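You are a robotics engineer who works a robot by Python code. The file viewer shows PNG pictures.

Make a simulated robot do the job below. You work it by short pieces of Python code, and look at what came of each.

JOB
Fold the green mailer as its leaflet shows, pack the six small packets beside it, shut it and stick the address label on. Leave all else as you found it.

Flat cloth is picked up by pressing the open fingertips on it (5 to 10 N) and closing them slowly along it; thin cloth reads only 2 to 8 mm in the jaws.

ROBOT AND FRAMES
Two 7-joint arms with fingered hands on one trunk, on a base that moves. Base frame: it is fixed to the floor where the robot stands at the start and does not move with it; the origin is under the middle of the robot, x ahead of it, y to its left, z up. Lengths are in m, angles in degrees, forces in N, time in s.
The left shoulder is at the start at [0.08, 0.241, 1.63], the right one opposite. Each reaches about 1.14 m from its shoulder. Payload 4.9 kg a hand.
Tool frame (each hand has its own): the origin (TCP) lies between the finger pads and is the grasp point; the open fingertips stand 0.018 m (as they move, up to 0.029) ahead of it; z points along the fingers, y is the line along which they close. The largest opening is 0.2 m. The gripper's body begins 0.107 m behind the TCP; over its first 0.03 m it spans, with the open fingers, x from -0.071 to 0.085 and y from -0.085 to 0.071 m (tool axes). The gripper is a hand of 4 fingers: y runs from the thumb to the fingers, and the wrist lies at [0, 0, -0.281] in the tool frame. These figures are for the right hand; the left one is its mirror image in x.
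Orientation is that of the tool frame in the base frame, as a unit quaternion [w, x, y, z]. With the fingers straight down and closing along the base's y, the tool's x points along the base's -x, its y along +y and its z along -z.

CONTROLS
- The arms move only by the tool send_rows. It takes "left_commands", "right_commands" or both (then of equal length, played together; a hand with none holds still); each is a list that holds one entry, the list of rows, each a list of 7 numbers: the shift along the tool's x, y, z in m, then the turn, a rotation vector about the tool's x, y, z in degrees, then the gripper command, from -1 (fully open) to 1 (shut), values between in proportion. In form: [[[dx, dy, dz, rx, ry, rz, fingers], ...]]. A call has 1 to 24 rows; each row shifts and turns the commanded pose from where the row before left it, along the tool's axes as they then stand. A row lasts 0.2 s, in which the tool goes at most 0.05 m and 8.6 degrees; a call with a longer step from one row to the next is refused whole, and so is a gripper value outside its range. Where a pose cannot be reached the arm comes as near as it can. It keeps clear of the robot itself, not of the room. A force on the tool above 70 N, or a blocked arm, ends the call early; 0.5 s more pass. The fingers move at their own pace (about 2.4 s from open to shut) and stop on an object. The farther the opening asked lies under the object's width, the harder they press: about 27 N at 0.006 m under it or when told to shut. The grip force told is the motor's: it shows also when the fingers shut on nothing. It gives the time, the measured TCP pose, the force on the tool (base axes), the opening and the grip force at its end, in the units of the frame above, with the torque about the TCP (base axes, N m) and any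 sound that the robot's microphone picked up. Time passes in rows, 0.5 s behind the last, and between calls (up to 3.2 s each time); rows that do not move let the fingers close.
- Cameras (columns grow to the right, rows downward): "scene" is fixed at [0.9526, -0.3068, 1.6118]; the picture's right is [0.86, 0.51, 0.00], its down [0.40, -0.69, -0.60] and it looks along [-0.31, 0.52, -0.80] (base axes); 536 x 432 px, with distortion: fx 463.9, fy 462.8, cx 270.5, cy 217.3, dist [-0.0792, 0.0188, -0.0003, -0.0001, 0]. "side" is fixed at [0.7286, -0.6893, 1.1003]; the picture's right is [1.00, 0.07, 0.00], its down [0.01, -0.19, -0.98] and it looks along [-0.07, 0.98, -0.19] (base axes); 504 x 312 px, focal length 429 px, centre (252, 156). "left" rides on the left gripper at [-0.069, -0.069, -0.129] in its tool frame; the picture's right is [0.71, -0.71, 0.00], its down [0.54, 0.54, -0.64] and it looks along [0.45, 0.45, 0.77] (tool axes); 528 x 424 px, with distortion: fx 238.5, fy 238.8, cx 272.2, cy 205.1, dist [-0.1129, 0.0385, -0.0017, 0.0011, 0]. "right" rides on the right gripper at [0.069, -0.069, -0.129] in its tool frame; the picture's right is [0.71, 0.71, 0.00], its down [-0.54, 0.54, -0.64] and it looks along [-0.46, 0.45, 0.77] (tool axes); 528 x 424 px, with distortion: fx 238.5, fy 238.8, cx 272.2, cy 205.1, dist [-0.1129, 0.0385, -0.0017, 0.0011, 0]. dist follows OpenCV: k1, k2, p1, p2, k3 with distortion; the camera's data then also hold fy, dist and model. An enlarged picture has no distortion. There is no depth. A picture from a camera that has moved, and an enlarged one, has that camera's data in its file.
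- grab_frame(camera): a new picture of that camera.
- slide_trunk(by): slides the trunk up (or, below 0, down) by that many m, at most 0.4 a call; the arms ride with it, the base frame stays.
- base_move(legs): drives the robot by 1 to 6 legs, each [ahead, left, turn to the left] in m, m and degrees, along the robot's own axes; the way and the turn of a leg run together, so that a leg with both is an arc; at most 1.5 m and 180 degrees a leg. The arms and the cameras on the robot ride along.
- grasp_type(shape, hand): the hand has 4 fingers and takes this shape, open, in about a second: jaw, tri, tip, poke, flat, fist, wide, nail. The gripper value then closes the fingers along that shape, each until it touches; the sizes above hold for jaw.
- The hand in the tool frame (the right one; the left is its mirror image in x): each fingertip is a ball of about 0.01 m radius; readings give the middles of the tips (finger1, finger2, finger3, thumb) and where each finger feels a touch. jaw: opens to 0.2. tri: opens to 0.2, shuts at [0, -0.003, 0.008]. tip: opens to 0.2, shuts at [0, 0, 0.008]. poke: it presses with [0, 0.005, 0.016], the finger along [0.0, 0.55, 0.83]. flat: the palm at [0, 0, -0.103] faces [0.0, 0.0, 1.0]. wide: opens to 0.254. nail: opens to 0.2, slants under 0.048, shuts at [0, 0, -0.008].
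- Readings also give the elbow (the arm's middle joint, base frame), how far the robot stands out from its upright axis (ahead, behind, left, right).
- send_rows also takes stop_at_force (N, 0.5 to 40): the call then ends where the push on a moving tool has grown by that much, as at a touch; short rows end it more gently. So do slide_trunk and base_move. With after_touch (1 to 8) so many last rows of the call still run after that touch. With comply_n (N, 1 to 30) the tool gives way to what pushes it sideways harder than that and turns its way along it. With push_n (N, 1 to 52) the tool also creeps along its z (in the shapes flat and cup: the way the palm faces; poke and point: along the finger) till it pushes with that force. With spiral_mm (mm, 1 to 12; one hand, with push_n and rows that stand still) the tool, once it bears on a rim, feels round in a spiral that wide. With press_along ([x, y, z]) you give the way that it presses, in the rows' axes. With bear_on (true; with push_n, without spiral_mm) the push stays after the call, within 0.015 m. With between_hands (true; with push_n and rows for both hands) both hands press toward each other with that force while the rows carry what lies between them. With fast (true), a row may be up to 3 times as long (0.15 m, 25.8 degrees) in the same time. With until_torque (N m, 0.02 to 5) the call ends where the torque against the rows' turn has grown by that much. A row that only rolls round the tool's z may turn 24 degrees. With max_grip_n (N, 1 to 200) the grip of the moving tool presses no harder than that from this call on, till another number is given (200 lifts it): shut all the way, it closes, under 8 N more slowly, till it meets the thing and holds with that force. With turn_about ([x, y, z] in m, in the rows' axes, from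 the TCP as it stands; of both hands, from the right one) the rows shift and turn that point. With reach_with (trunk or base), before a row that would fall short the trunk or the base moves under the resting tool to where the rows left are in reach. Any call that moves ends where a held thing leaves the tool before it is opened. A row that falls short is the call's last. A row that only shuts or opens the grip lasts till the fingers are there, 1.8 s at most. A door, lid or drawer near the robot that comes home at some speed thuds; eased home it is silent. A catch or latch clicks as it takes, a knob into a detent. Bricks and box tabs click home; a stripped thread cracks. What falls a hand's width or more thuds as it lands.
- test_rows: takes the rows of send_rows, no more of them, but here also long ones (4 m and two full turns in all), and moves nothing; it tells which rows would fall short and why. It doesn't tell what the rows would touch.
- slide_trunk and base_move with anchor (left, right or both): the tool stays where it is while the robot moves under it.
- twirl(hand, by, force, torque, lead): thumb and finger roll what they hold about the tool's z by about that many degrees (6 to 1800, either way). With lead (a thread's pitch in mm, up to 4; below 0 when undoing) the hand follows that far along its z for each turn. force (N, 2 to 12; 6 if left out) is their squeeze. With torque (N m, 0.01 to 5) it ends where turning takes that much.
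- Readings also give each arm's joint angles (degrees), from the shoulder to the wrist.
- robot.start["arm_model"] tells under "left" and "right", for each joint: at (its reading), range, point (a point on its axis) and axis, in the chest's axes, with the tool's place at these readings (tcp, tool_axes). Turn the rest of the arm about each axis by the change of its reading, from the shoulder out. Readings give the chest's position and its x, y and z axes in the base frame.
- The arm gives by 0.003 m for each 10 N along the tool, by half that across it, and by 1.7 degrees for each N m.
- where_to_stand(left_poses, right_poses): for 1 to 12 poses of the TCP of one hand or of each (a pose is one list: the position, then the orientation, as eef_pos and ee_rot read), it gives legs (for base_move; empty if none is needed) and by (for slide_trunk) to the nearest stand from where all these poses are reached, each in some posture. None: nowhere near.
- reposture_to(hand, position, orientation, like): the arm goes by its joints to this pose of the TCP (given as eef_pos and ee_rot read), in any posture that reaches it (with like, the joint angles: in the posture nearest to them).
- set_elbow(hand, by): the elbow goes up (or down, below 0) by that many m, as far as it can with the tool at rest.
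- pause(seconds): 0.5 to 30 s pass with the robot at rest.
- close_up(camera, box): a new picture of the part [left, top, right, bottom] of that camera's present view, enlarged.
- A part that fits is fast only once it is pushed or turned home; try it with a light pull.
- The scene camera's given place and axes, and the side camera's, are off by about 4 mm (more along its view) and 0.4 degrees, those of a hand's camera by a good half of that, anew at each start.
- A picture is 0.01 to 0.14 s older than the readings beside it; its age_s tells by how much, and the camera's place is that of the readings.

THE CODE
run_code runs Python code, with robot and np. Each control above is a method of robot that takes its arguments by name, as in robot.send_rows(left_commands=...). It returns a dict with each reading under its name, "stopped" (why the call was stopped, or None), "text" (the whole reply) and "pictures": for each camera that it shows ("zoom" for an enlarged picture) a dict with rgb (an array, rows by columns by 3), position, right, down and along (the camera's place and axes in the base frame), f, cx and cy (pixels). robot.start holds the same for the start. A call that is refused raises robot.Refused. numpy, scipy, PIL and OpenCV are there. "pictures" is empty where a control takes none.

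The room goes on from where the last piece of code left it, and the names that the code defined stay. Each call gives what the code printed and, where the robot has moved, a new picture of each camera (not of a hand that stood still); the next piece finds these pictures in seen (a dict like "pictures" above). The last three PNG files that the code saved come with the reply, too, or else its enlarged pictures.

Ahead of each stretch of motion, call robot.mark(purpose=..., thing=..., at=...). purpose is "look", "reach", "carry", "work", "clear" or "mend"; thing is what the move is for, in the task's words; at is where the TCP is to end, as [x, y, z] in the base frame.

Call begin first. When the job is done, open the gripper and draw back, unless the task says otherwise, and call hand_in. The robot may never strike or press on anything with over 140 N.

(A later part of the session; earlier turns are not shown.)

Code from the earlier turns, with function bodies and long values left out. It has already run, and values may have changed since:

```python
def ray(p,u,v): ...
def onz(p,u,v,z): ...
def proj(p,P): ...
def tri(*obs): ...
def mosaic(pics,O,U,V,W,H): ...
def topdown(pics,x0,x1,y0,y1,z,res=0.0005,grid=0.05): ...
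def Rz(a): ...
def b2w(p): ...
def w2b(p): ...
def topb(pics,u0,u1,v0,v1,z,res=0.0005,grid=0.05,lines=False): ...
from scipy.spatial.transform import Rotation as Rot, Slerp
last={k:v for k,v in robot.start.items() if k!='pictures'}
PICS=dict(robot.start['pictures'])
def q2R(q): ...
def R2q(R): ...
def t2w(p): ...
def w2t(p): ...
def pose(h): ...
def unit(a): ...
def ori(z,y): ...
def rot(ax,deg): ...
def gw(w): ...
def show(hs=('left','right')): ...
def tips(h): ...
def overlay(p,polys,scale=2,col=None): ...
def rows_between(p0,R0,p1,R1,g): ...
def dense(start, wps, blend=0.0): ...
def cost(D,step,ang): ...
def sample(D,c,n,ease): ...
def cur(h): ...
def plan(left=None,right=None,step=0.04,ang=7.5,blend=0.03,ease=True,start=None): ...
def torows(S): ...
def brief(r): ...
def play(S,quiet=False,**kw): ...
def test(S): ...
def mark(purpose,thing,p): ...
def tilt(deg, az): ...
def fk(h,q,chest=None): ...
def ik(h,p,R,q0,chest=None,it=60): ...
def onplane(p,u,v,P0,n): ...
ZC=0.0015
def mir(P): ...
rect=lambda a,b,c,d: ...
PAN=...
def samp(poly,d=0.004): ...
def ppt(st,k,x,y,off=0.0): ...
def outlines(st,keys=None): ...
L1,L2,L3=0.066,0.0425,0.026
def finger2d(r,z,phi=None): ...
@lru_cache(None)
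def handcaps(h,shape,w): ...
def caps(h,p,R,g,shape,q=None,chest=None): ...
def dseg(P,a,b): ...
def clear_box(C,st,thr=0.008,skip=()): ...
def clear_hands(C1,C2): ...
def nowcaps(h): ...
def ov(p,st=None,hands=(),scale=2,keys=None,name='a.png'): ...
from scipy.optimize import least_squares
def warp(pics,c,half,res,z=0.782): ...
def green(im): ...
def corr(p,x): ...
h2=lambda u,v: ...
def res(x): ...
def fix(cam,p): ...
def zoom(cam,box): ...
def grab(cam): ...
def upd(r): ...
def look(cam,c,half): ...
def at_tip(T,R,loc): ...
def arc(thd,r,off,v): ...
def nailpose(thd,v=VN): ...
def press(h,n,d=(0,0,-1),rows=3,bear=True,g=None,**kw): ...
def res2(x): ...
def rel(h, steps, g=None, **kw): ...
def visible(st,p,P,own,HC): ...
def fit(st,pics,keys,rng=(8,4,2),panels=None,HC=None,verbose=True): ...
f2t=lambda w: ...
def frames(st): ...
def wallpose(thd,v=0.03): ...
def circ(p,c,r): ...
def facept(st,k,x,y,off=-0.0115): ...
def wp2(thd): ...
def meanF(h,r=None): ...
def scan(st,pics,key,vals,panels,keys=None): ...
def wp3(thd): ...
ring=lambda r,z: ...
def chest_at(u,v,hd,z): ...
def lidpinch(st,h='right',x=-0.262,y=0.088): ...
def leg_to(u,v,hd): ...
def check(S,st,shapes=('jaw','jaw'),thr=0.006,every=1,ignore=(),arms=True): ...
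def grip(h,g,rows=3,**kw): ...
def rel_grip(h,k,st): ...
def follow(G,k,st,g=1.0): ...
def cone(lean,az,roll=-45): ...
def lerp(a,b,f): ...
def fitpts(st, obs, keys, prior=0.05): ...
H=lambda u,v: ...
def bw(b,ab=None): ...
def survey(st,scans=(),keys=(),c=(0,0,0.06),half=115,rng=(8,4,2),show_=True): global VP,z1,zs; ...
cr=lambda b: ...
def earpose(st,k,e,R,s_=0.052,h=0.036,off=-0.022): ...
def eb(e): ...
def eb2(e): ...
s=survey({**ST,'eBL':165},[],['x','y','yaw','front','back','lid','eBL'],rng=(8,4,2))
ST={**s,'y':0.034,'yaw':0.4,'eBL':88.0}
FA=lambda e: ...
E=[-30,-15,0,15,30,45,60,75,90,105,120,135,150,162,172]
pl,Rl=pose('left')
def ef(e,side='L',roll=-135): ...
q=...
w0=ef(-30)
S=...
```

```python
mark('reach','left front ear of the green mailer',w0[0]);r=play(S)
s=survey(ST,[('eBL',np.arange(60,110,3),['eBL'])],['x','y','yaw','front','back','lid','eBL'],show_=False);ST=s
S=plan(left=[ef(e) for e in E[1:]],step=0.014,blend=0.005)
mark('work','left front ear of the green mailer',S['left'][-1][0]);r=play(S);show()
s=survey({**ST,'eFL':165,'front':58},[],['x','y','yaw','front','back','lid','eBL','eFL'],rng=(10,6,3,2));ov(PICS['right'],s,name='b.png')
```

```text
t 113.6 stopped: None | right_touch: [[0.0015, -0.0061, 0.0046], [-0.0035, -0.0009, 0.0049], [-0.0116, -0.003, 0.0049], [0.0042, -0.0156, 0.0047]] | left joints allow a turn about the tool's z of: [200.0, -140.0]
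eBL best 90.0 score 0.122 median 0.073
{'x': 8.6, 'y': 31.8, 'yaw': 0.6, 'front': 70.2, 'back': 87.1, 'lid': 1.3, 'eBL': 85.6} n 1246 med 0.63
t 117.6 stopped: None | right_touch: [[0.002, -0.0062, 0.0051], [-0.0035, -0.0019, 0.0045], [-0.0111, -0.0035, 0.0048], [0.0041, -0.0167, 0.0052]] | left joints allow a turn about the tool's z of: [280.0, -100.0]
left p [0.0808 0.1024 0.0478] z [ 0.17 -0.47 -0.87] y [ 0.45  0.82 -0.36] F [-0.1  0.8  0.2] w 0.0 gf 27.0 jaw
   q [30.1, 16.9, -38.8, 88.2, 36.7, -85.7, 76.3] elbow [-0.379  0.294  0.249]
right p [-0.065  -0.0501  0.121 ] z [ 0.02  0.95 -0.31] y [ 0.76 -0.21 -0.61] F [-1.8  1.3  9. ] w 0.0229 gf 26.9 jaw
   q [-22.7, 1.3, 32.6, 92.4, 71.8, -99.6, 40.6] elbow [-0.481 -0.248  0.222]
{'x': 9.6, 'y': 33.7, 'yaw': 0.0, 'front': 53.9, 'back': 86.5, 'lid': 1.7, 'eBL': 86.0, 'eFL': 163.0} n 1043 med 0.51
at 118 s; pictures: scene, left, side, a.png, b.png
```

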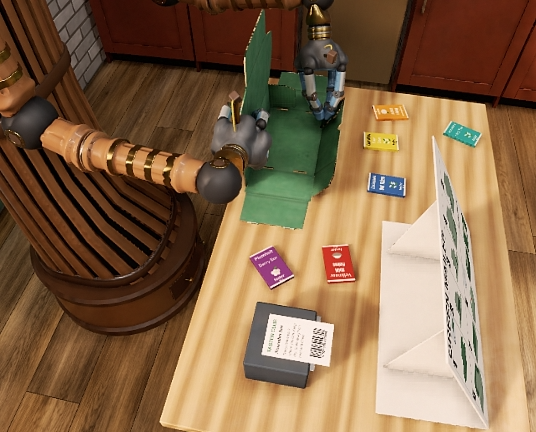

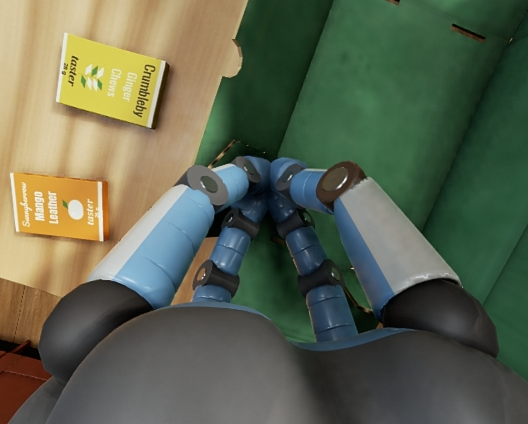

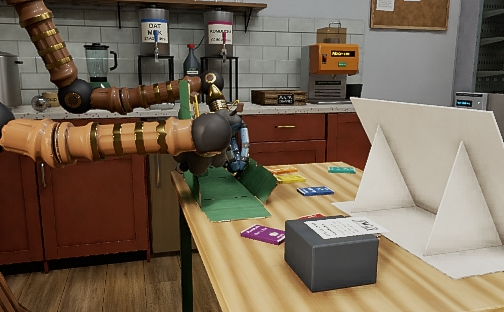

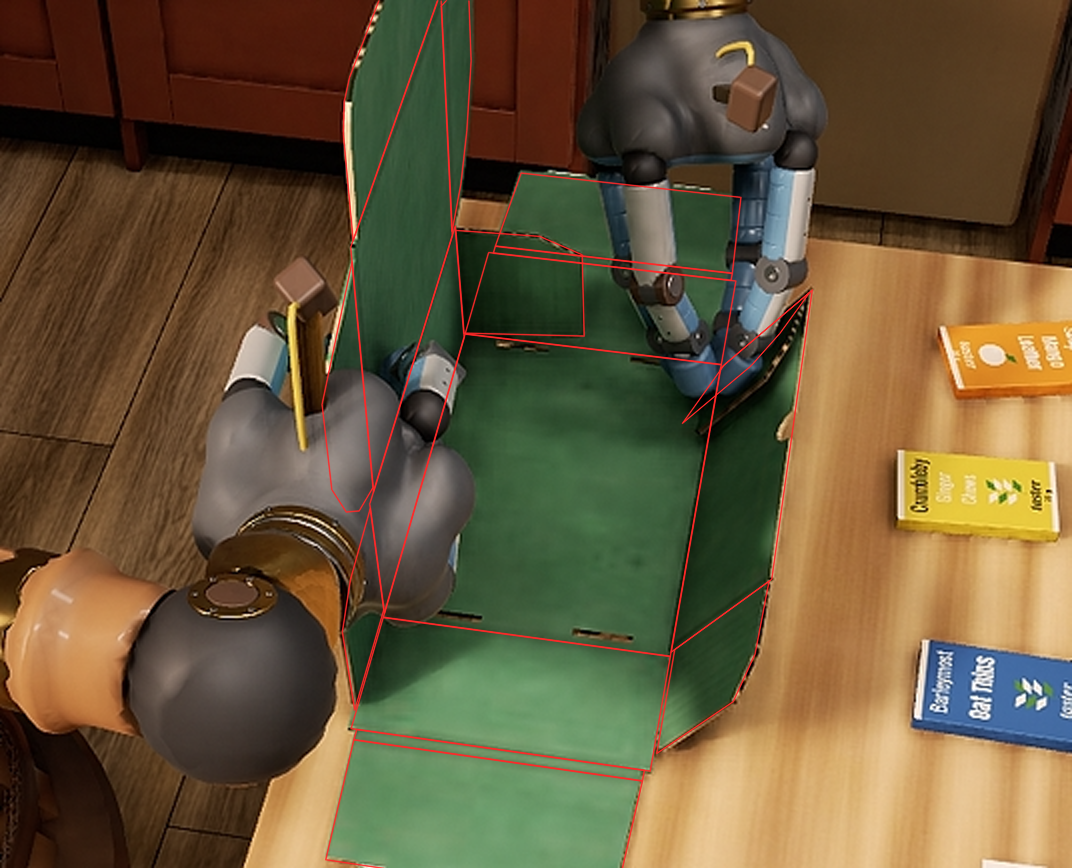

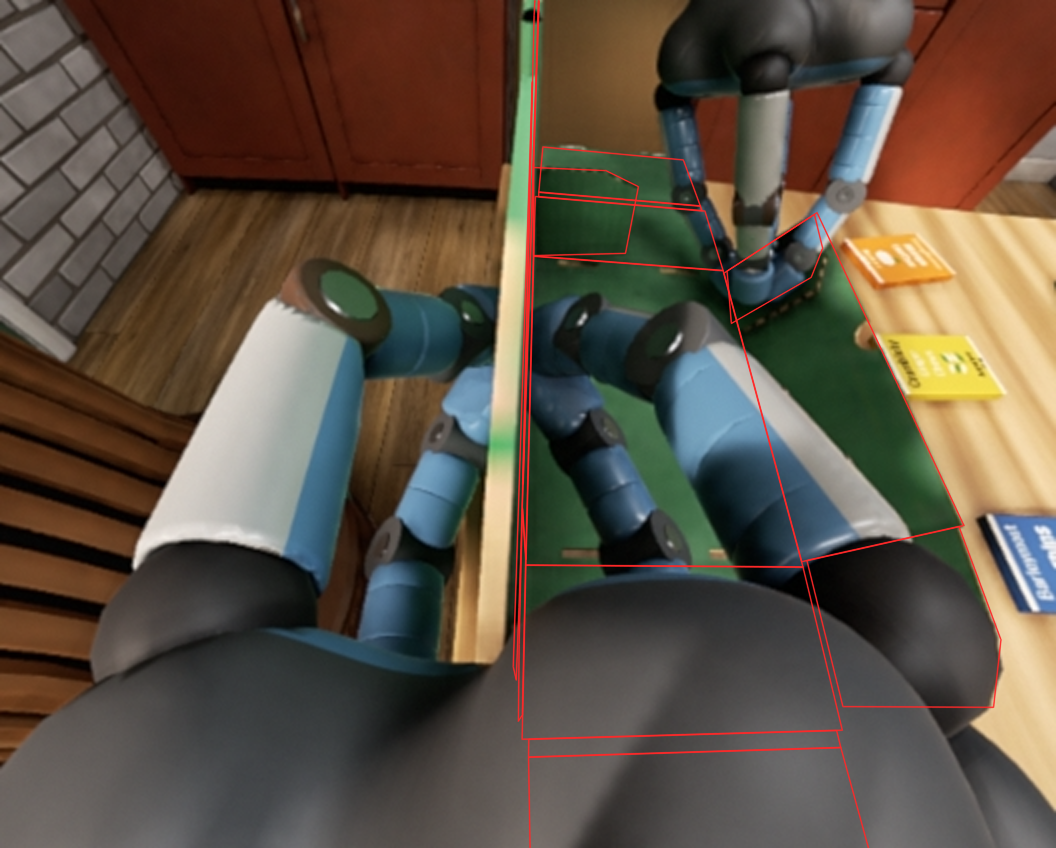

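```python
ST={**s,'x':0.009,'y':0.033,'yaw':0.3,'front':69.0,'eFL':88.0}
def sidepose(phi,side='L',roll=-135,u=-0.005,yy=0.268,st=None):
    sg=1 if side=='L' else -1;st=st or ST
    R=cone(np.interp(phi,[0,45,90],[74,64,52]),sg*80,roll)
    off=np.interp(phi,[0,45,90],[-0.028,-0.021,-0.019])
    return ppt({**st,'s'+side:phi},'i'+side,u,sg*yy,off)-0.008*R[:,2],R,1.0
for phi in(0,10,20,35,50,65,80,90):
    w=sidepose(phi);q,er=ik('left',w[0],w[1],last['left_joint angles'],None,150);print(phi,w[0].round(3),round(er,4),q.round(0),clear_box(caps('left',*w,'jaw',q),{**ST,'sL':phi},0.008))
w0=sidepose(0);pl,Rl=pose('left')
S=plan(left=[(pl+[-0.03,0.03,0.015],cone(36,100,-135),1.0),(np.array([0.02,0.20,0.065]),cone(52,88,-135),1.0),(np.array([0.008,0.335,0.045]),cone(70,80,-135),1.0),(w0[0]+[0.004,0.045,-0.008],w0[1],1.0),(w0[0]+[0,0.004,-0.012],w0[1],1.0)],step=0.028,blend=0.012)
check(S,ST,ignore=('eFL',));test(S)
```

```text
0 [ 0.004  0.309 -0.024] 0.0411 [  32.   46.  -37.    6.   87. -103.   -6.] {'f1m:iL': -13, 'f1d:iL': -10, 'thm:iL': -11, 'thd:iL': -10}
10 [0.004 0.311 0.004] 0.0201 [  33.   47.  -37.    7.   85. -104.   -4.] {'f1m:iL': -13, 'f1d:iL': -11, 'f1t:iL': 8, 'thm:iL': -8, 'thd:iL': -7}
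20 [0.004 0.308 0.032] 0.0002 [  36.   42.  -30.   22.   77. -107.    5.] {'f1m:iL': -11, 'f1d:iL': -11, 'f1t:iL': 6, 'thm:iL': -5, 'thd:iL': -5, 'tht:iL': 7}
35 [0.004 0.294 0.072] 0.0002 [  43.   32.  -30.   48.   75. -111.   20.] {'f1m:iL': -8, 'f1d:iL': -8, 'f1t:iL': 3, 'thm:iL': -1, 'thd:iL': -3, 'tht:iL': 5}
50 [0.004 0.27  0.107] 0.0001 [  44.   28.  -31.   63.   73. -112.   30.] {'f1m:iL': -4, 'f1d:iL': -5, 'f1t:iL': 2, 'thm:iL': 3, 'thd:iL': 0, 'tht:iL': 4}
65 [0.004 0.239 0.133] 0.0002 [  43.   25.  -31.   74.   71. -112.   37.] {'f1m:iL': 0, 'f1d:iL': -3, 'f1t:iL': 2, 'thm:iL': 7, 'thd:iL': 2, 'tht:iL': 4}
80 [0.004 0.203 0.15 ] 0.0 [  41.   23.  -32.   82.   69. -112.   44.] {'f1m:iL': 5, 'f1d:iL': -1, 'f1t:iL': 2, 'thd:iL': 3, 'tht:iL': 4}
90 [0.004 0.176 0.156] 0.0 [  40.   22.  -34.   86.   67. -111.   47.] {'f1m:iL': 7, 'f1d:iL': 0, 'f1t:iL': 2, 'thd:iL': 3, 'tht:iL': 5}
0 ('left', {'f1m:front': -9, 'f1d:front': -8, 'f1t:front': -1, 'f2m:front': -5, 'f2d:front': -4, 'f2t:front': 0})
1 ('left', {'f1m:front': 1, 'f1d:front': 2, 'f2m:front': 3, 'f2d:front': 4})
11 ('left', 'ik', np.float64(0.019))
12 ('left', 'ik', np.float64(0.038))
13 ('left', 'ik', np.float64(0.057))
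14 ('left', 'ik', np.float64(0.053)) ('left', {'f1m:iL': 4, 'f1d:iL': 4})
15 ('left', 'ik', np.float64(0.049)) ('left', {'f1m:iL': -4, 'f1d:iL': 1, 'thm:iL': 1, 'thd:iL': 2})
left hand would fall short: row 11, 12, 13 (row 11: the arm is stretched; short by 0.02 m and 2.0 degrees; the last pose is in reach with the trunk moved by -0.2 m; with reach_with the robot looks for a place from which the rows are in reach)
left fingertips at the last pose, as now bent (base frame): [[0.463, 0.736, 0.748], [0.465, 0.74, 0.735], [0.452, 0.737, 0.736], [0.45, 0.734, 0.749]]
at 118 s; pictures: scene, side
```

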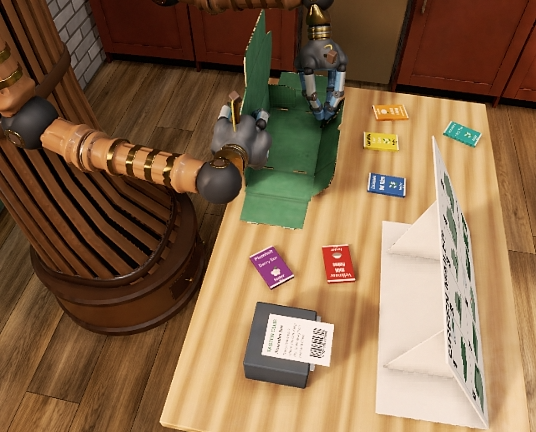

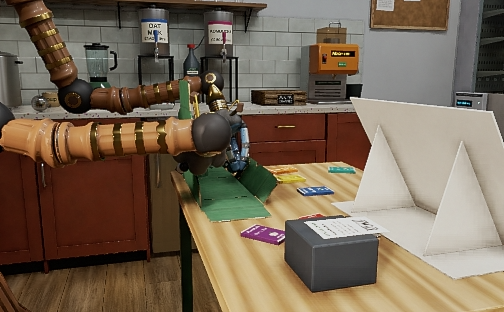

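```python
def sidepose(phi,side='L',roll=-135,u=-0.005,yy=0.271,st=None):
    sg=1 if side=='L' else -1;st=st or ST
    R=cone(np.interp(phi,[0,45,90],[72,62,52]),sg*np.interp(phi,[0,45,90],[118,96,80]),roll)
    off=np.interp(phi,[0,45,90],[-0.031,-0.022,-0.019])
    return ppt({**st,'s'+side:phi},'i'+side,u,sg*np.interp(phi,[0,45],[yy,yy-0.005]),off)-0.008*R[:,2],R,1.0
for phi in(0,20,50,80,90):
    w=sidepose(phi);q,er=ik('left',w[0],w[1],last['left_joint angles'],None,150);print(phi,w[0].round(3),round(er,4),q.round(0),clear_box(caps('left',*w,'jaw',q),{**ST,'sL':phi},0.008))
w0=sidepose(0)
S=plan(left=[(pl+[-0.03,0.03,0.015],cone(36,104,-135),1.0),(np.array([0.02,0.20,0.065]),cone(52,104,-135),1.0),(np.array([0.0,0.338,0.045]),cone(68,116,-135),1.0),(w0[0]+[-0.006,0.04,-0.004],w0[1],1.0),(w0[0]+[0,0.004,-0.011],w0[1],1.0)],step=0.028,blend=0.012)
check(S,ST,ignore=('eFL',));rr=test(S)
if 'every row' in rr['text']:
    mark('reach','left side wall of the green mailer',w0[0]);r=play(S);show()
    s=survey(ST,[],['x','y','yaw','front','back','lid','eBL','eFL','sL']);ST=s;ov(PICS['left'],s,name='b.png')
```

```text
0 [-0.001  0.311 -0.027] 0.0001 [ 53.  13. -22.  57.  77. -88.  24.] {'f1m:iL': -4, 'f1d:iL': -3, 'thp:iL': 5, 'thm:iL': -14, 'thd:iL': -8}
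20 [0.    0.309 0.031] 0.0001 [ 52.  16. -23.  66.  72. -97.  31.] {'f1m:iL': -2, 'f1d:iL': -2, 'thm:iL': -13, 'thd:iL': -10, 'tht:iL': 8}
50 [0.002 0.27  0.105] 0.0002 [  48.   19.  -28.   76.   69. -107.   39.] {'f1m:iL': -1, 'f1d:iL': -2, 'f1t:iL': 4, 'thm:iL': -3, 'thd:iL': -4, 'tht:iL': 3}
80 [0.004 0.202 0.149] 0.0 [  42.   21.  -32.   84.   67. -110.   46.] {'f1m:iL': 4, 'f1d:iL': 0, 'f1t:iL': 2, 'thd:iL': 2, 'tht:iL': 4}
90 [0.004 0.176 0.154] 0.0 [  40.   22.  -34.   85.   67. -110.   47.] {'f1m:iL': 6, 'f1d:iL': 0, 'f1t:iL': 2, 'thd:iL': 3, 'tht:iL': 5}
0 ('left', {'f1m:front': -9, 'f1d:front': -8, 'f1t:front': -1, 'f2m:front': -5, 'f2d:front': -4, 'f2t:front': 0})
1 ('left', {'f1m:front': 1, 'f1d:front': 2, 'f2m:front': 4, 'f2d:front': 4, 'f3p:eBL': 6})
2 ('left', {'f3m:eBL': 4})
14 ('left', {'thm:iL': -1, 'thd:iL': 2})
15 ('left', {'thp:iL': -1, 'thm:iL': -9, 'thd:iL': 3})
every row is in reach
left fingertips at the last pose, as now bent (base frame): [[0.462, 0.743, 0.746], [0.46, 0.748, 0.733], [0.452, 0.738, 0.735], [0.452, 0.734, 0.747]]
t 121.9 stopped: None | left_touch: [-, -, -, [-0.002, -0.0542, -0.0336]] | right_touch: [[0.0017, -0.0067, 0.0045], [-0.0036, -0.0016, 0.0051], [-0.0112, -0.0029, 0.0054], [0.004, -0.0158, 0.0047]] | left joints allow a turn about the tool's z of: [190.0, -150.0]
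left p [-0.0018  0.3166 -0.0371] z [ 0.44 -0.84 -0.31] y [ 0.52  0.52 -0.67] F [-0.3  3.1  0.2] w 0.0 gf 26.7 jaw
   q [51.3, 14.0, -19.6, 54.4, 76.2, -88.8, 21.8] elbow [-0.428  0.345  0.245]
right p [-0.065 -0.05   0.121] z [ 0.01  0.95 -0.31] y [ 0.76 -0.21 -0.62] F [-1.  -0.9  9. ] w 0.0228 gf 27.0 jaw
   q [-22.6, 1.4, 32.6, 92.2, 71.7, -99.7, 40.5] elbow [-0.481 -0.248  0.222]
{'x': 9.2, 'y': 33.1, 'yaw': 0.2, 'front': 55.5, 'back': 86.6, 'lid': 1.7, 'eBL': 86.8, 'eFL': 86.2, 'sL': 3.2} n 1271 med 0.63
at 122 s; pictures: scene, left, side, a.png, b.png
```

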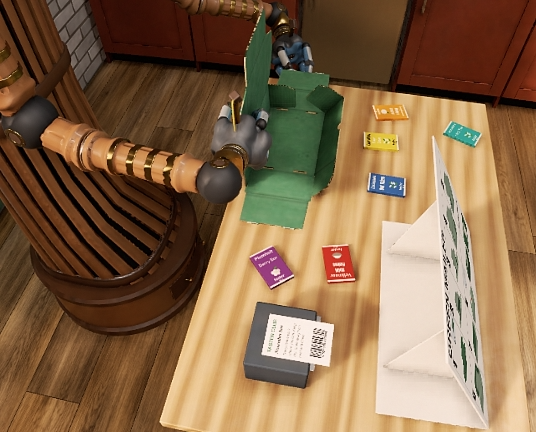

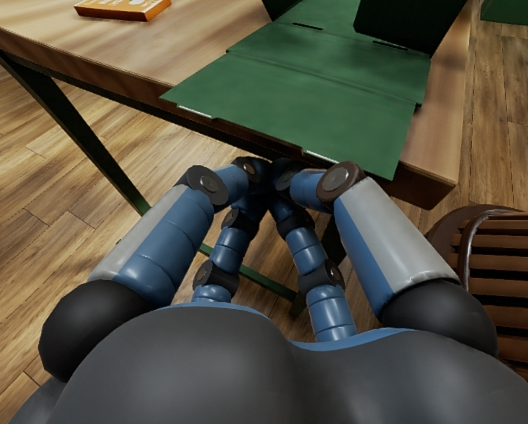

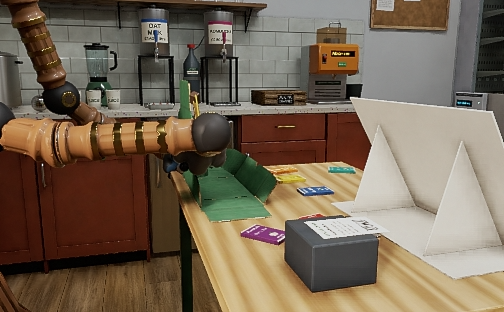

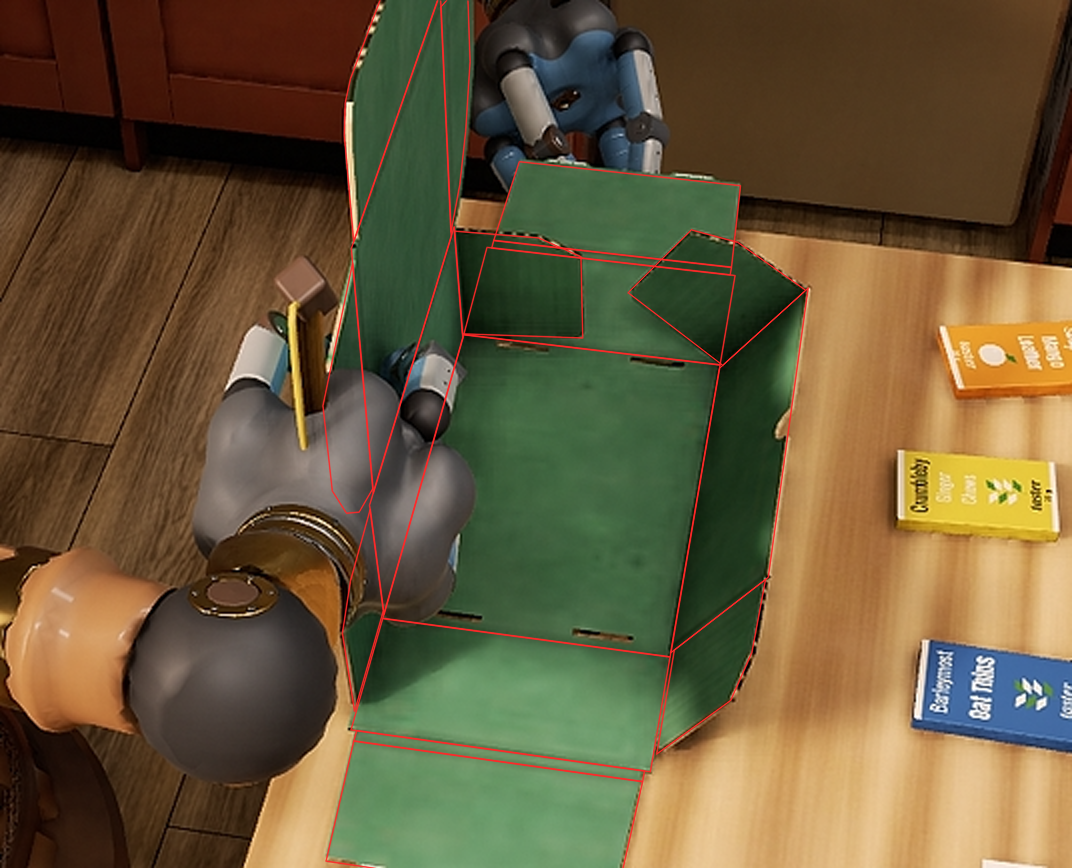

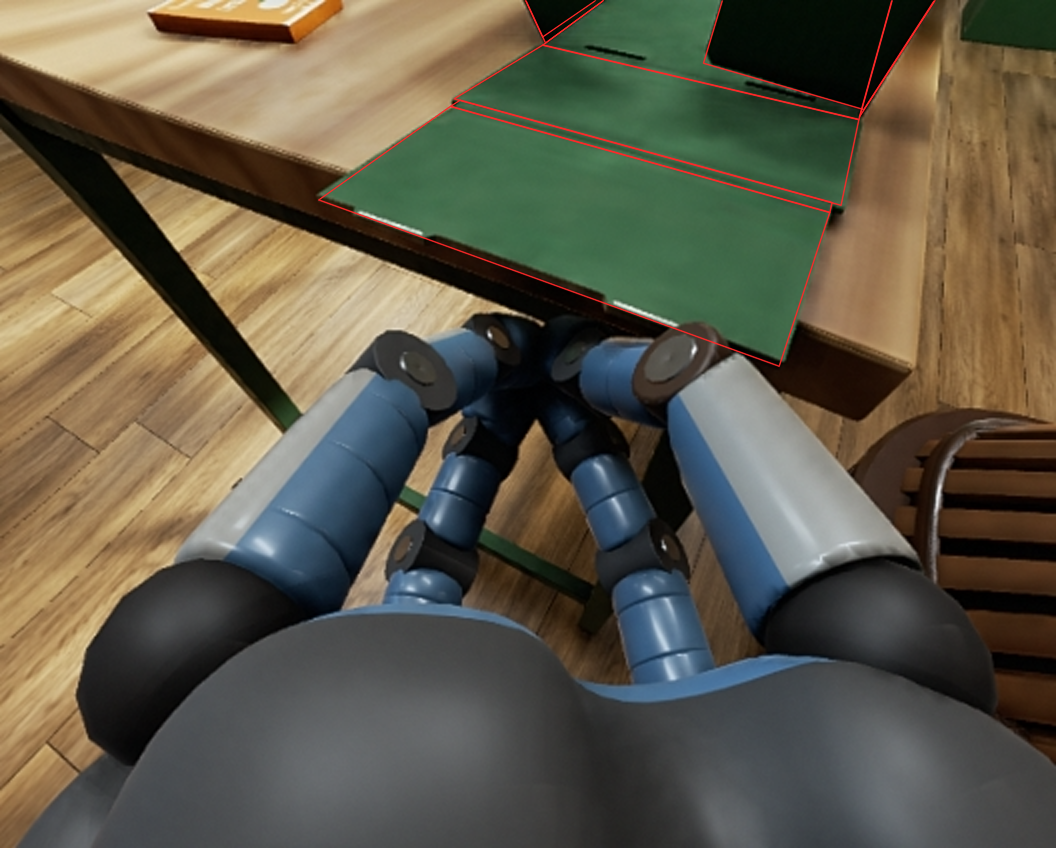

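```python
ST={**s,'sL':0.0}
WS=np.arange(0,0.2001,0.01)
def _fj(w):
    r=w/2+0.01;best=None;b=np.array([0.055,-0.112]);T=np.array([r,0.008])
    for ph in np.radians(np.arange(-70,120,0.5)):
        _,K,J,_=finger2d(r,0.008,ph);a1=np.arctan2(*(K-b));a2=np.arctan2(*(J-K));e=abs(0.7*(a1-a2)-(a2+ph))+50*abs(np.linalg.norm(J-K)-L2)
        if best is None or e<best[0]:best=(e,np.array([b,K,J,T]))
    return best[1]
FJ=np.array([_fj(w) for w in WS])
from scipy.interpolate import CubicSpline
FJi=CubicSpline(WS,FJ)
def spheres(h,w):
    sx=1 if h=='right' else -1;b,K,J,T=FJi(np.clip(w,0,0.2));P2=[b+(K-b)*t for t in(0,0.25,0.5,0.75,1)]+[K+(J-K)*t for t in(0.33,0.66,1)]+[J+(T-J)*0.45,J+(T-J)*0.85,T]
    rad=[0.015]*5+[0.013]*3+[0.0125,0.012,0.01];P2=np.array(P2);P=[];Rr=[];N=[]
    for nm,d in zip(('f1','f2','f3','th'),([sx,0],[0,1],[-sx,0],[0,-1])):
        P+=list(np.c_[P2[:,:1]*d,P2[:,1]]);Rr+=rad;N+=[nm+c for c in'pppppmmmdet']
        P.append([d[0]*0.043,d[1]*0.043,-0.135]);Rr.append(0.033);N.append('palm')
    for z,r in((-0.145,0.042),(-0.19,0.042),(-0.23,0.042),(-0.281,0.052)):P.append([0,0,z]);Rr.append(r);N.append('wrist')
    P.append([sx*0.072,-0.072,-0.137]);Rr.append(0.02);N.append('cam')
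    return np.array(P),np.array(Rr),N
NAMES=np.array(spheres('left',0.1)[2]);TIP={n:list(NAMES).index(n+'t') for n in('f1','f2','f3','th')}
POL={k:np.array(v[3],float) for k,v in PAN.items()}
def pdist(P,k,F):
    R,t=F[k];Q=(P-t)@R;A=POL[k];B=np.roll(A,-1,0);E=B-A;D=Q[:,None,:2]-A[None];tt=np.clip((D*E).sum(2)/(E*E).sum(1),0,1)
    d=np.linalg.norm(D-tt[...,None]*E,axis=2).min(1);cr_=E[None,:,0]*D[...,1]-E[None,:,1]*D[...,0];ins=(cr_>=0).all(1)|(cr_<=0).all(1)
    return np.hypot(np.where(ins,0,d),Q[:,2]-ZC)-0.0015
def local(P,k,F): R,t=F[k];return (P-t)@R
def solve_path(h,keys,x0,other=None,smooth=1.0,R0=None):
    # keys: list of dict(st=, touch=[(finger,panel,side,(xlo,xhi),(ylo,yhi),gap)], pref=(R,w,weight), free=set())
    FF=[frames(k['st']) for k in keys];n=len(keys)
    OS=None
    if other is not None: OS=np.array([[*(a+t*(b-a)),r] for nm,a,b,r in other for t in(0,0.5,1)])
    def one(i,x):
        k=keys[i];F=FF[i];R=Rot.from_rotvec(x[3:6]).as_matrix()@k['R'];w=x[6];P,rad,_=spheres(h,w);P=P@R.T+x[:3];r=[]
        for f,pn,side,xr,yr,gap in k.get('touch',[]):
            q=local(P[TIP[f]],pn,F);r+=[(q[2]-ZC-side*(0.0115+gap))*3000,(max(0,xr[0]-q[0])+max(0,q[0]-xr[1]))*1500,(max(0,yr[0]-q[1])+max(0,q[1]-yr[1]))*1500]
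        for f,tgt,wt in k.get('near',[]): r+=list((P[TIP[f]]-tgt)*np.array(wt))
        for pn in PAN:
            m=np.full(len(P),k.get('margin',0.005))
            for f,pn2,*_ in k.get('touch',[]):
                if pn2==pn or(pn2[0] in'is' and pn[0] in'ris' and pn[-1]==pn2[-1]) or(pn2 in('front','back') and pn[0]=='e'): m[np.char.startswith(NAMES,f)]=0.0;m[TIP[f]-1:TIP[f]+1]=-0.003
            for f,pn2 in k.get('allow',[]):
                if pn2==pn:m[np.char.startswith(NAMES,f)]=-0.001
            if pn in k.get('ignore',()):continue
            r.append(np.linalg.norm(np.maximum(0,m-(pdist(P,pn,F)-rad)))*1000)
        r.append(np.linalg.norm(np.maximum(0,0.006-(P[:,2]-rad))*(P[:,0]>-0.11)*(P[:,1]<0.29))*1000)
        if OS is not None: r.append(np.linalg.norm(np.maximum(0,0.015-(np.linalg.norm(P[:,None]-OS[None,:,:3],axis=2)-rad[:,None]-OS[None,:,3]).min(1)))*1000)
        r+=list(x[3:6]*k.get('wr',3))+[(w-k['w'])*k.get('ww',20),max(0,w-0.2)*3000,max(0,-w)*3000]
        return np.array(r),R
    X=np.array(x0,float)
    for sweep in range(3):
        for i in range(n):
            def rs(x):
                r,R=one(i,x);e=[]
                if sweep and 0<i<n-1:
                    Ra=one(i-1,X[i-1])[1] if False else RS[i-1];Rb=RS[i+1]
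                    e=list((2*x[:3]-X[i-1,:3]-X[i+1,:3])*40*smooth)+list((Rot.from_matrix(R@Ra.T).as_rotvec()+Rot.from_matrix(R@Rb.T).as_rotvec())*4*smooth)+[(2*x[6]-X[i-1,6]-X[i+1,6])*25*smooth]
                return np.r_[r,e]
            X[i]=least_squares(rs,X[i],x_scale=[0.01]*3+[0.1]*3+[0.02],max_nfev=40).x
            if sweep:RS[i]=one(i,X[i])[1]
        RS=[one(i,X[i])[1] for i in range(n)]
    return [(X[i,:3].copy(),RS[i],gw(X[i,6])) for i in range(n)],[float(np.linalg.norm(one(i,X[i])[0])) for i in range(n)]
def report(h,W,keys,costs,thr=0.003):
    q=last[h+'_joint angles']
    for w,k,c in zip(W,keys,costs):
        F=frames(k['st']);P,rad,_=spheres(h,0.1*(1-w[2]));P=P@w[1].T+w[0];z=w[1][:,2];q,e=ik(h,w[0],w[1],q,None,150);cl={}
        for pn in PAN:
            d=pdist(P,pn,F)-rad
            for j in np.where(d<thr)[0]:cl[NAMES[j]+':'+pn]=min(cl.get(NAMES[j]+':'+pn,99),round(d[j]*1000))
        B=local(P[[TIP[f] for f in('th','f1','f2','f3')]],'base',F)
        print(k.get('name'),'c%.1f'%c,'lean %.0f az %.0f w %.3f'%(np.degrees(np.arccos(-z[2])),np.degrees(np.arctan2(-z[1],-z[0])),0.1*(1-w[2])),'ik %.3f'%e,'q6 %.0f q7 %.0f'%(q[5],q[6]),'tips',(B*1000).round().astype(int).tolist(),{str(a):b for a,b in cl.items()})
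def sst(phi,al,front=90,side='L',base=None,**kw):
    return {**(base or ST),'s'+side:phi,'r'+side:al/2,'i'+side:al/2,'front':front,'back':90,'lid':-3,'eF'+side:90 if phi>85 else 86,'eB'+side:90 if phi>85 else 86,**kw}
TA=('th','iL',-1,(-0.04,0.03),(0.255,0.268),0.0)
TB=('f2','front',-1,(0.077+0.04,0.077+0.068),(0.075,0.102),0.0)
keys=[];x0=[]
for nm,phi,al,fr,lean,az,w,tb in[('a',62,0,55,66,85,0.10,0),('b',78,0,55,68,70,0.16,1),('c',86,0,73,70,65,0.135,1),('d',90,0,90,70,62,0.115,1),('e',90,22,90,60,60,0.115,1),('f',90,45,90,47,58,0.115,1),('g',90,68,90,33,55,0.11,1),('h',90,90,90,20,50,0.105,1),('i',90,112,90,10,45,0.10,1)]:
    st=sst(phi,al,fr);R=cone(lean,az,-135)
    k=dict(name=nm,st=st,touch=[TA]+([TB] if tb else []),R=R,w=w,allow=[('f1','iL'),('f3','sL')]);keys.append(k)
    x0.append([*(ppt(st,'iL',-0.01,0.262,-0.0115)-R@[0,-(w/2+0.01),0.008]),0,0,0,w])
import time;t0=time.time()
W,cs=solve_path('left',keys,x0,other=nowcaps('right'));print(time.time()-t0);report('left',W,keys,cs)
```

```text
3.035315752029419
a c0.1 lean 67 az 85 w 0.102 ik 0.000 q6 -104 q7 25 tips [[6, 196, 124], [92, 188, 124], [95, 221, 45], [10, 229, 44]] {'thm:iL': 2, 'thd:iL': 0, 'the:iL': -1, 'tht:iL': 0}
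b c1.1 lean 82 az 59 w 0.150 ik 0.060 q6 -114 q7 -6 tips [[-5, 160, 142], [96, 95, 155], [116, 102, 37], [15, 166, 23]] {'f2e:front': 1, 'f2t:front': 0, 'the:iL': 1, 'tht:iL': 0}
c c0.5 lean 75 az 59 w 0.136 ik 0.031 q6 -112 q7 -3 tips [[-11, 140, 146], [83, 82, 152], [103, 102, 46], [9, 160, 39]] {'f2e:front': 1, 'f2t:front': 0, 'the:iL': 1, 'tht:iL': 0}
d c0.3 lean 69 az 57 w 0.123 ik 0.009 q6 -110 q7 -2 tips [[-18, 129, 145], [66, 73, 148], [89, 102, 53], [4, 158, 50]] {'f2e:front': 1, 'f2t:front': 0, 'the:iL': 1, 'tht:iL': 0}
e c0.2 lean 58 az 57 w 0.118 ik 0.023 q6 -105 q7 -3 tips [[-23, 108, 139], [59, 54, 141], [88, 96, 58], [7, 150, 56]] {'f2e:front': 1, 'f2t:front': 0, 'the:iL': 1, 'tht:iL': 0}
f c0.1 lean 46 az 56 w 0.116 ik 0.055 q6 -101 q7 1 tips [[-29, 87, 131], [51, 34, 131], [89, 89, 61], [9, 143, 62]] {'f2e:front': 1, 'f2t:front': 0, 'the:iL': 2, 'tht:iL': 0}
g c0.1 lean 34 az 54 w 0.113 ik 0.084 q6 -96 q7 5 tips [[-33, 71, 116], [45, 18, 115], [89, 83, 63], [11, 136, 64]] {'f2e:front': 1, 'f2t:front': 0, 'the:iL': 2, 'tht:iL': 0}
h c0.3 lean 21 az 52 w 0.111 ik 0.109 q6 -91 q7 9 tips [[-37, 62, 97], [38, 8, 96], [89, 78, 62], [14, 132, 63]] {'f2e:front': 1, 'f2t:front': 0, 'f3t:sL': 2, 'the:iL': 2, 'tht:iL': 0}
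i c0.4 lean 9 az 47 w 0.109 ik 0.130 q6 -86 q7 15 tips [[-39, 61, 76], [33, 4, 75], [88, 75, 60], [17, 131, 61]] {'f2e:front': 1, 'f2t:front': 0, 'f3e:sL': 3, 'f3t:sL': 2, 'the:iL': 1, 'tht:iL': 0}
at 122 s; pictures: none, as the robot has not moved
```

```python
def sp2(phi):
    p,R,g=sidepose(phi);d=np.interp(phi,[0,20,45],[0.008,0.008,0.002]);t=np.radians(phi);return p+d*np.array([0,np.cos(t),np.sin(t)]),R,g
S=plan(left=[sp2(t) for t in(2,10,20,30,40,48)],step=0.016,blend=0.006)
mark('work','left side wall of the green mailer',S['left'][-1][0]);r=play(S);show()
s=survey({**ST,'sL':50},[],['x','y','yaw','front','back','lid','eBL','eFL','sL','rL'],rng=(12,8,4,2));ov(PICS['left'],s,name='b.png')
```

```text
t 124.6 stopped: None | right_touch: [[0.0025, -0.0056, 0.0048], [-0.0047, -0.0009, 0.0054], [-0.0111, -0.0032, 0.0052], [0.0038, -0.0162, 0.0053]] | left joints allow a turn about the tool's z of: [210.0, -130.0]
left p [0.0035 0.2718 0.1018] z [ 0.08 -0.87 -0.48] y [ 0.68  0.4  -0.62] F [-0.2  0.5 -1. ] w 0.0 gf 27.4 jaw
   q [48.9, 17.8, -27.4, 77.6, 69.0, -106.3, 39.6] elbow [-0.402  0.353  0.257]
right p [-0.065 -0.05   0.121] z [ 0.01  0.95 -0.31] y [ 0.76 -0.21 -0.61] F [-0.9 -0.2  8.4] w 0.0229 gf 27.0 jaw
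   q [-22.7, 1.3, 32.6, 92.3, 71.7, -99.7, 40.5] elbow [-0.481 -0.248  0.222]
{'x': 10.0, 'y': 33.3, 'yaw': -0.1, 'front': 55.5, 'back': 85.6, 'lid': 3.0, 'eBL': 88.0, 'eFL': 89.5, 'sL': 55.4, 'rL': -13.9} n 1444 med 0.55
at 125 s; pictures: scene, left, side, a.png, b.png
```

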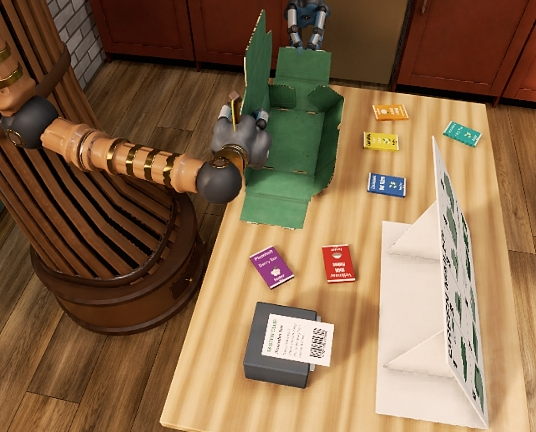

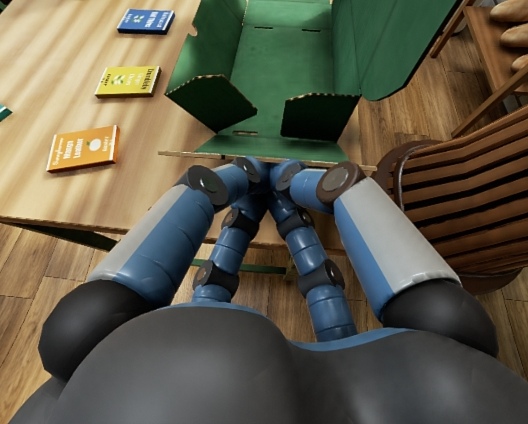

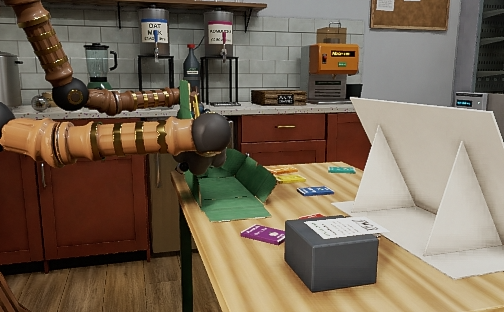

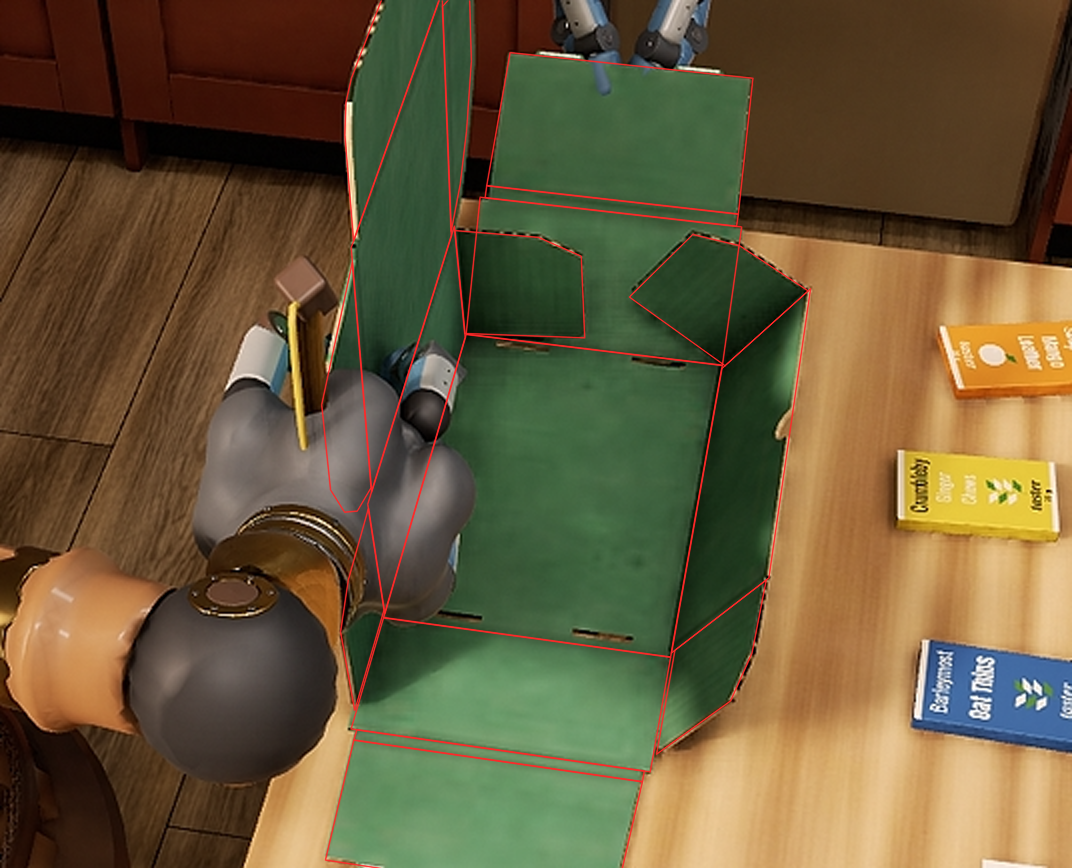

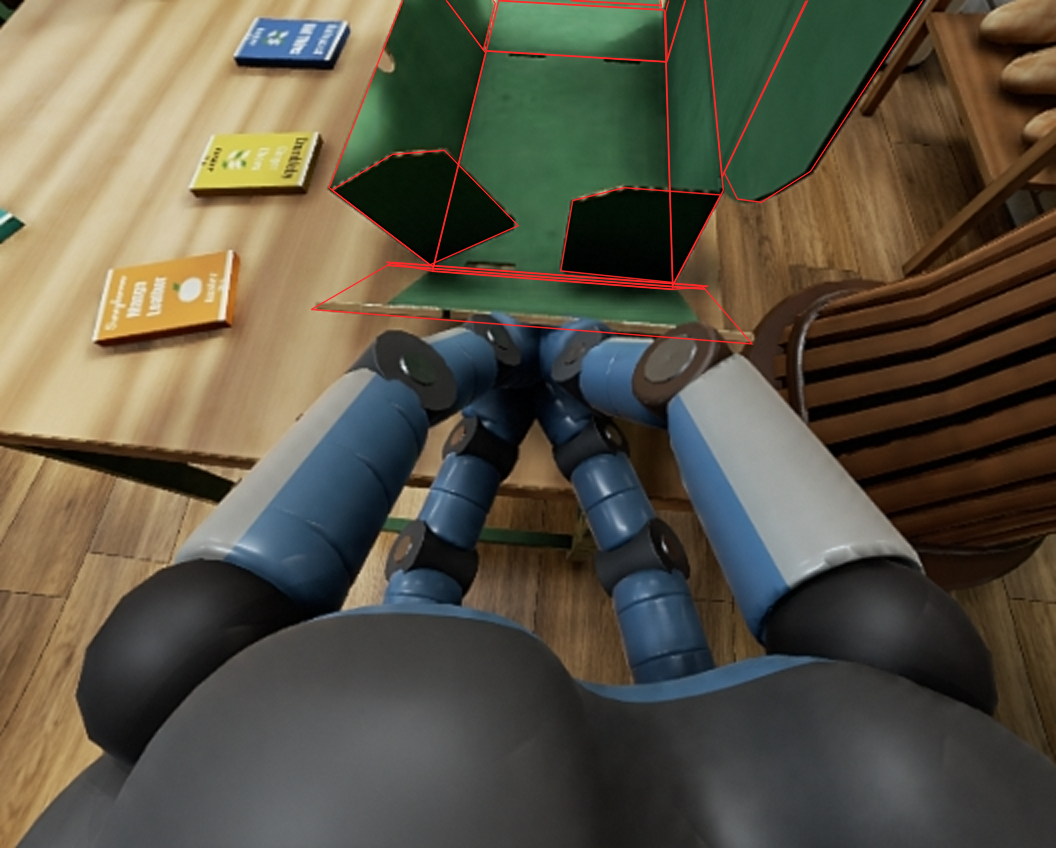

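```python
import inspect, time
np.set_printoptions(precision=4,suppress=True,linewidth=160)
print(s);print(ST)
for k,w in zip(keys,W):
    print({a:b for a,b in k.items() if a not in('st','R')}, {a:round(float(k['st'].get(a,0)),1) for a in ('sL','rL','iL','front','back')})
    print('   ',w[0],'z',w[1][:,2],'y',w[1][:,1],'g',round(w[2],2))
show()
survey(s)
```

```text
{'base': 0.0, 'front': 55.451770438546575, 'back': 85.62615397971099, 'lid': 3.0255487640812593, 'tuck': 0.0, 'eFL': 89.51087405701168, 'eBL': 87.98631933429621, 'dL': 0, 'sL': 55.38400617000527, 'rL': -13.942387012943877, 'iL': 0.0, 'eFR': 0.0, 'eBR': 0.0, 'dR': 0.0, 'sR': 0.0, 'rR': 0.0, 'iR': 0.0, 'x': 0.01004749132667658, 'y': 0.033321742086639614, 'yaw': -0.08748377952283075, 'pitch': 0.0, 'roll': 0.0, 'z': 0.0}
{'base': 0.0, 'front': 55.48748806129551, 'back': 86.63720244256872, 'lid': 1.7007959648086024, 'tuck': 0.0, 'eFL': 86.23097102355848, 'eBL': 86.83118828071795, 'dL': 0, 'sL': 0.0, 'rL': 0.0, 'iL': 0.0, 'eFR': 0.0, 'eBR': 0.0, 'dR': 0.0, 'sR': 0.0, 'rR': 0.0, 'iR': 0.0, 'x': 0.00920611623499052, 'y': 0.03306719797074708, 'yaw': 0.17710716815334474, 'pitch': 0.0, 'roll': 0.0, 'z': 0.0}
{'name': 'a', 'touch': [('th', 'iL', -1, (-0.04, 0.03), (0.255, 0.268), 0.0)], 'w': 0.1, 'allow': [('f1', 'iL'), ('f3', 'sL')]} {'sL': 62.0, 'rL': 0.0, 'iL': 0.0, 'front': 55.0, 'back': 90.0}
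    [0.06   0.249  0.0873] z [-0.0845 -0.9166 -0.3908] y [ 0.7334  0.2083 -0.6471] g -0.02
{'name': 'b', 'touch': [('th', 'iL', -1, (-0.04, 0.03), (0.255, 0.268), 0.0), ('f2', 'front', -1, (0.11699999999999999, 0.14500000000000002), (0.075, 0.102), 0.0)], 'w': 0.16, 'allow': [('f1', 'iL'), ('f3', 'sL')]} {'sL': 78.0, 'rL': 0.0, 'iL': 0.0, 'front': 55.0, 'back': 90.0}
    [0.0682 0.1709 0.0904] z [-0.5165 -0.8455 -0.1358] y [ 0.7114 -0.3354 -0.6176] g -0.5
{'name': 'c', 'touch': [('th', 'iL', -1, (-0.04, 0.03), (0.255, 0.268), 0.0), ('f2', 'front', -1, (0.11699999999999999, 0.14500000000000002), (0.075, 0.102), 0.0)], 'w': 0.135, 'allow': [('f1', 'iL'), ('f3', 'sL')]} {'sL': 86.0, 'rL': 0.0, 'iL': 0.0, 'front': 73.0, 'back': 90.0}
    [0.0587 0.1607 0.0976] z [-0.4952 -0.8317 -0.2513] y [ 0.7279 -0.2392 -0.6427] g -0.36
{'name': 'd', 'touch': [('th', 'iL', -1, (-0.04, 0.03), (0.255, 0.268), 0.0), ('f2', 'front', -1, (0.11699999999999999, 0.14500000000000002), (0.075, 0.102), 0.0)], 'w': 0.115, 'allow': [('f1', 'iL'), ('f3', 'sL')]} {'sL': 90.0, 'rL': 0.0, 'iL': 0.0, 'front': 90.0, 'back': 90.0}
    [0.0482 0.1552 0.1019] z [-0.5081 -0.7839 -0.3568] y [ 0.7432 -0.1897 -0.6416] g -0.23
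{'name': 'e', 'touch': [('th', 'iL', -1, (-0.04, 0.03), (0.255, 0.268), 0.0), ('f2', 'front', -1, (0.11699999999999999, 0.14500000000000002), (0.075, 0.102), 0.0)], 'w': 0.115, 'allow': [('f1', 'iL'), ('f3', 'sL')]} {'sL': 90.0, 'rL': 11.0, 'iL': 11.0, 'front': 90.0, 'back': 90.0}
    [0.0455 0.1411 0.1027] z [-0.4615 -0.7129 -0.5281] y [ 0.8028 -0.0823 -0.5906] g -0.18
{'name': 'f', 'touch': [('th', 'iL', -1, (-0.04, 0.03), (0.255, 0.268), 0.0), ('f2', 'front', -1, (0.11699999999999999, 0.14500000000000002), (0.075, 0.102), 0.0)], 'w': 0.115, 'allow': [('f1', 'iL'), ('f3', 'sL')]} {'sL': 90.0, 'rL': 22.5, 'iL': 22.5, 'front': 90.0, 'back': 90.0}
    [0.0421 0.1263 0.1018] z [-0.4029 -0.596  -0.6946] y [ 0.8586  0.0167 -0.5124] g -0.16
{'name': 'g', 'touch': [('th', 'iL', -1, (-0.04, 0.03), (0.255, 0.268), 0.0), ('f2', 'front', -1, (0.11699999999999999, 0.14500000000000002), (0.075, 0.102), 0.0)], 'w': 0.11, 'allow': [('f1', 'iL'), ('f3', 'sL')]} {'sL': 90.0, 'rL': 34.0, 'iL': 34.0, 'front': 90.0, 'back': 90.0}
    [0.0392 0.1137 0.096 ] z [-0.3218 -0.4507 -0.8327] y [ 0.9117  0.0899 -0.401 ] g -0.13
{'name': 'h', 'touch': [('th', 'iL', -1, (-0.04, 0.03), (0.255, 0.268), 0.0), ('f2', 'front', -1, (0.11699999999999999, 0.14500000000000002), (0.075, 0.102), 0.0)], 'w': 0.105, 'allow': [('f1', 'iL'), ('f3', 'sL')]} {'sL': 90.0, 'rL': 45.0, 'iL': 45.0, 'front': 90.0, 'back': 90.0}
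    [0.0367 0.1053 0.0869] z [-0.2238 -0.2875 -0.9313] y [ 0.9559  0.1216 -0.2673] g -0.11
{'name': 'i', 'touch': [('th', 'iL', -1, (-0.04, 0.03), (0.255, 0.268), 0.0), ('f2', 'front', -1, (0.11699999999999999, 0.14500000000000002), (0.075, 0.102), 0.0)], 'w': 0.1, 'allow': [('f1', 'iL'), ('f3', 'sL')]} {'sL': 90.0, 'rL': 56.0, 'iL': 56.0, 'front': 90.0, 'back': 90.0}
    [0.0347 0.1019 0.076 ] z [-0.1083 -0.1175 -0.9871] y [ 0.9859  0.1145 -0.1218] g -0.09
left p [0.0035 0.2718 0.1018] z [ 0.08 -0.87 -0.48] y [ 0.68  0.4  -0.62] F [-0.2  0.5 -1. ] w 0.0 gf 27.4 jaw
   q [48.9, 17.8, -27.4, 77.6, 69.0, -106.3, 39.6] elbow [-0.402  0.353  0.257]
right p [-0.065 -0.05   0.121] z [ 0.01  0.95 -0.31] y [ 0.76 -0.21 -0.61] F [-0.9 -0.2  8.4] w 0.0229 gf 27.0 jaw
   q [-22.7, 1.3, 32.6, 92.3, 71.7, -99.7, 40.5] elbow [-0.481 -0.248  0.222]
{} n 1426 med 0.5
at 125 s; pictures: a.png
```

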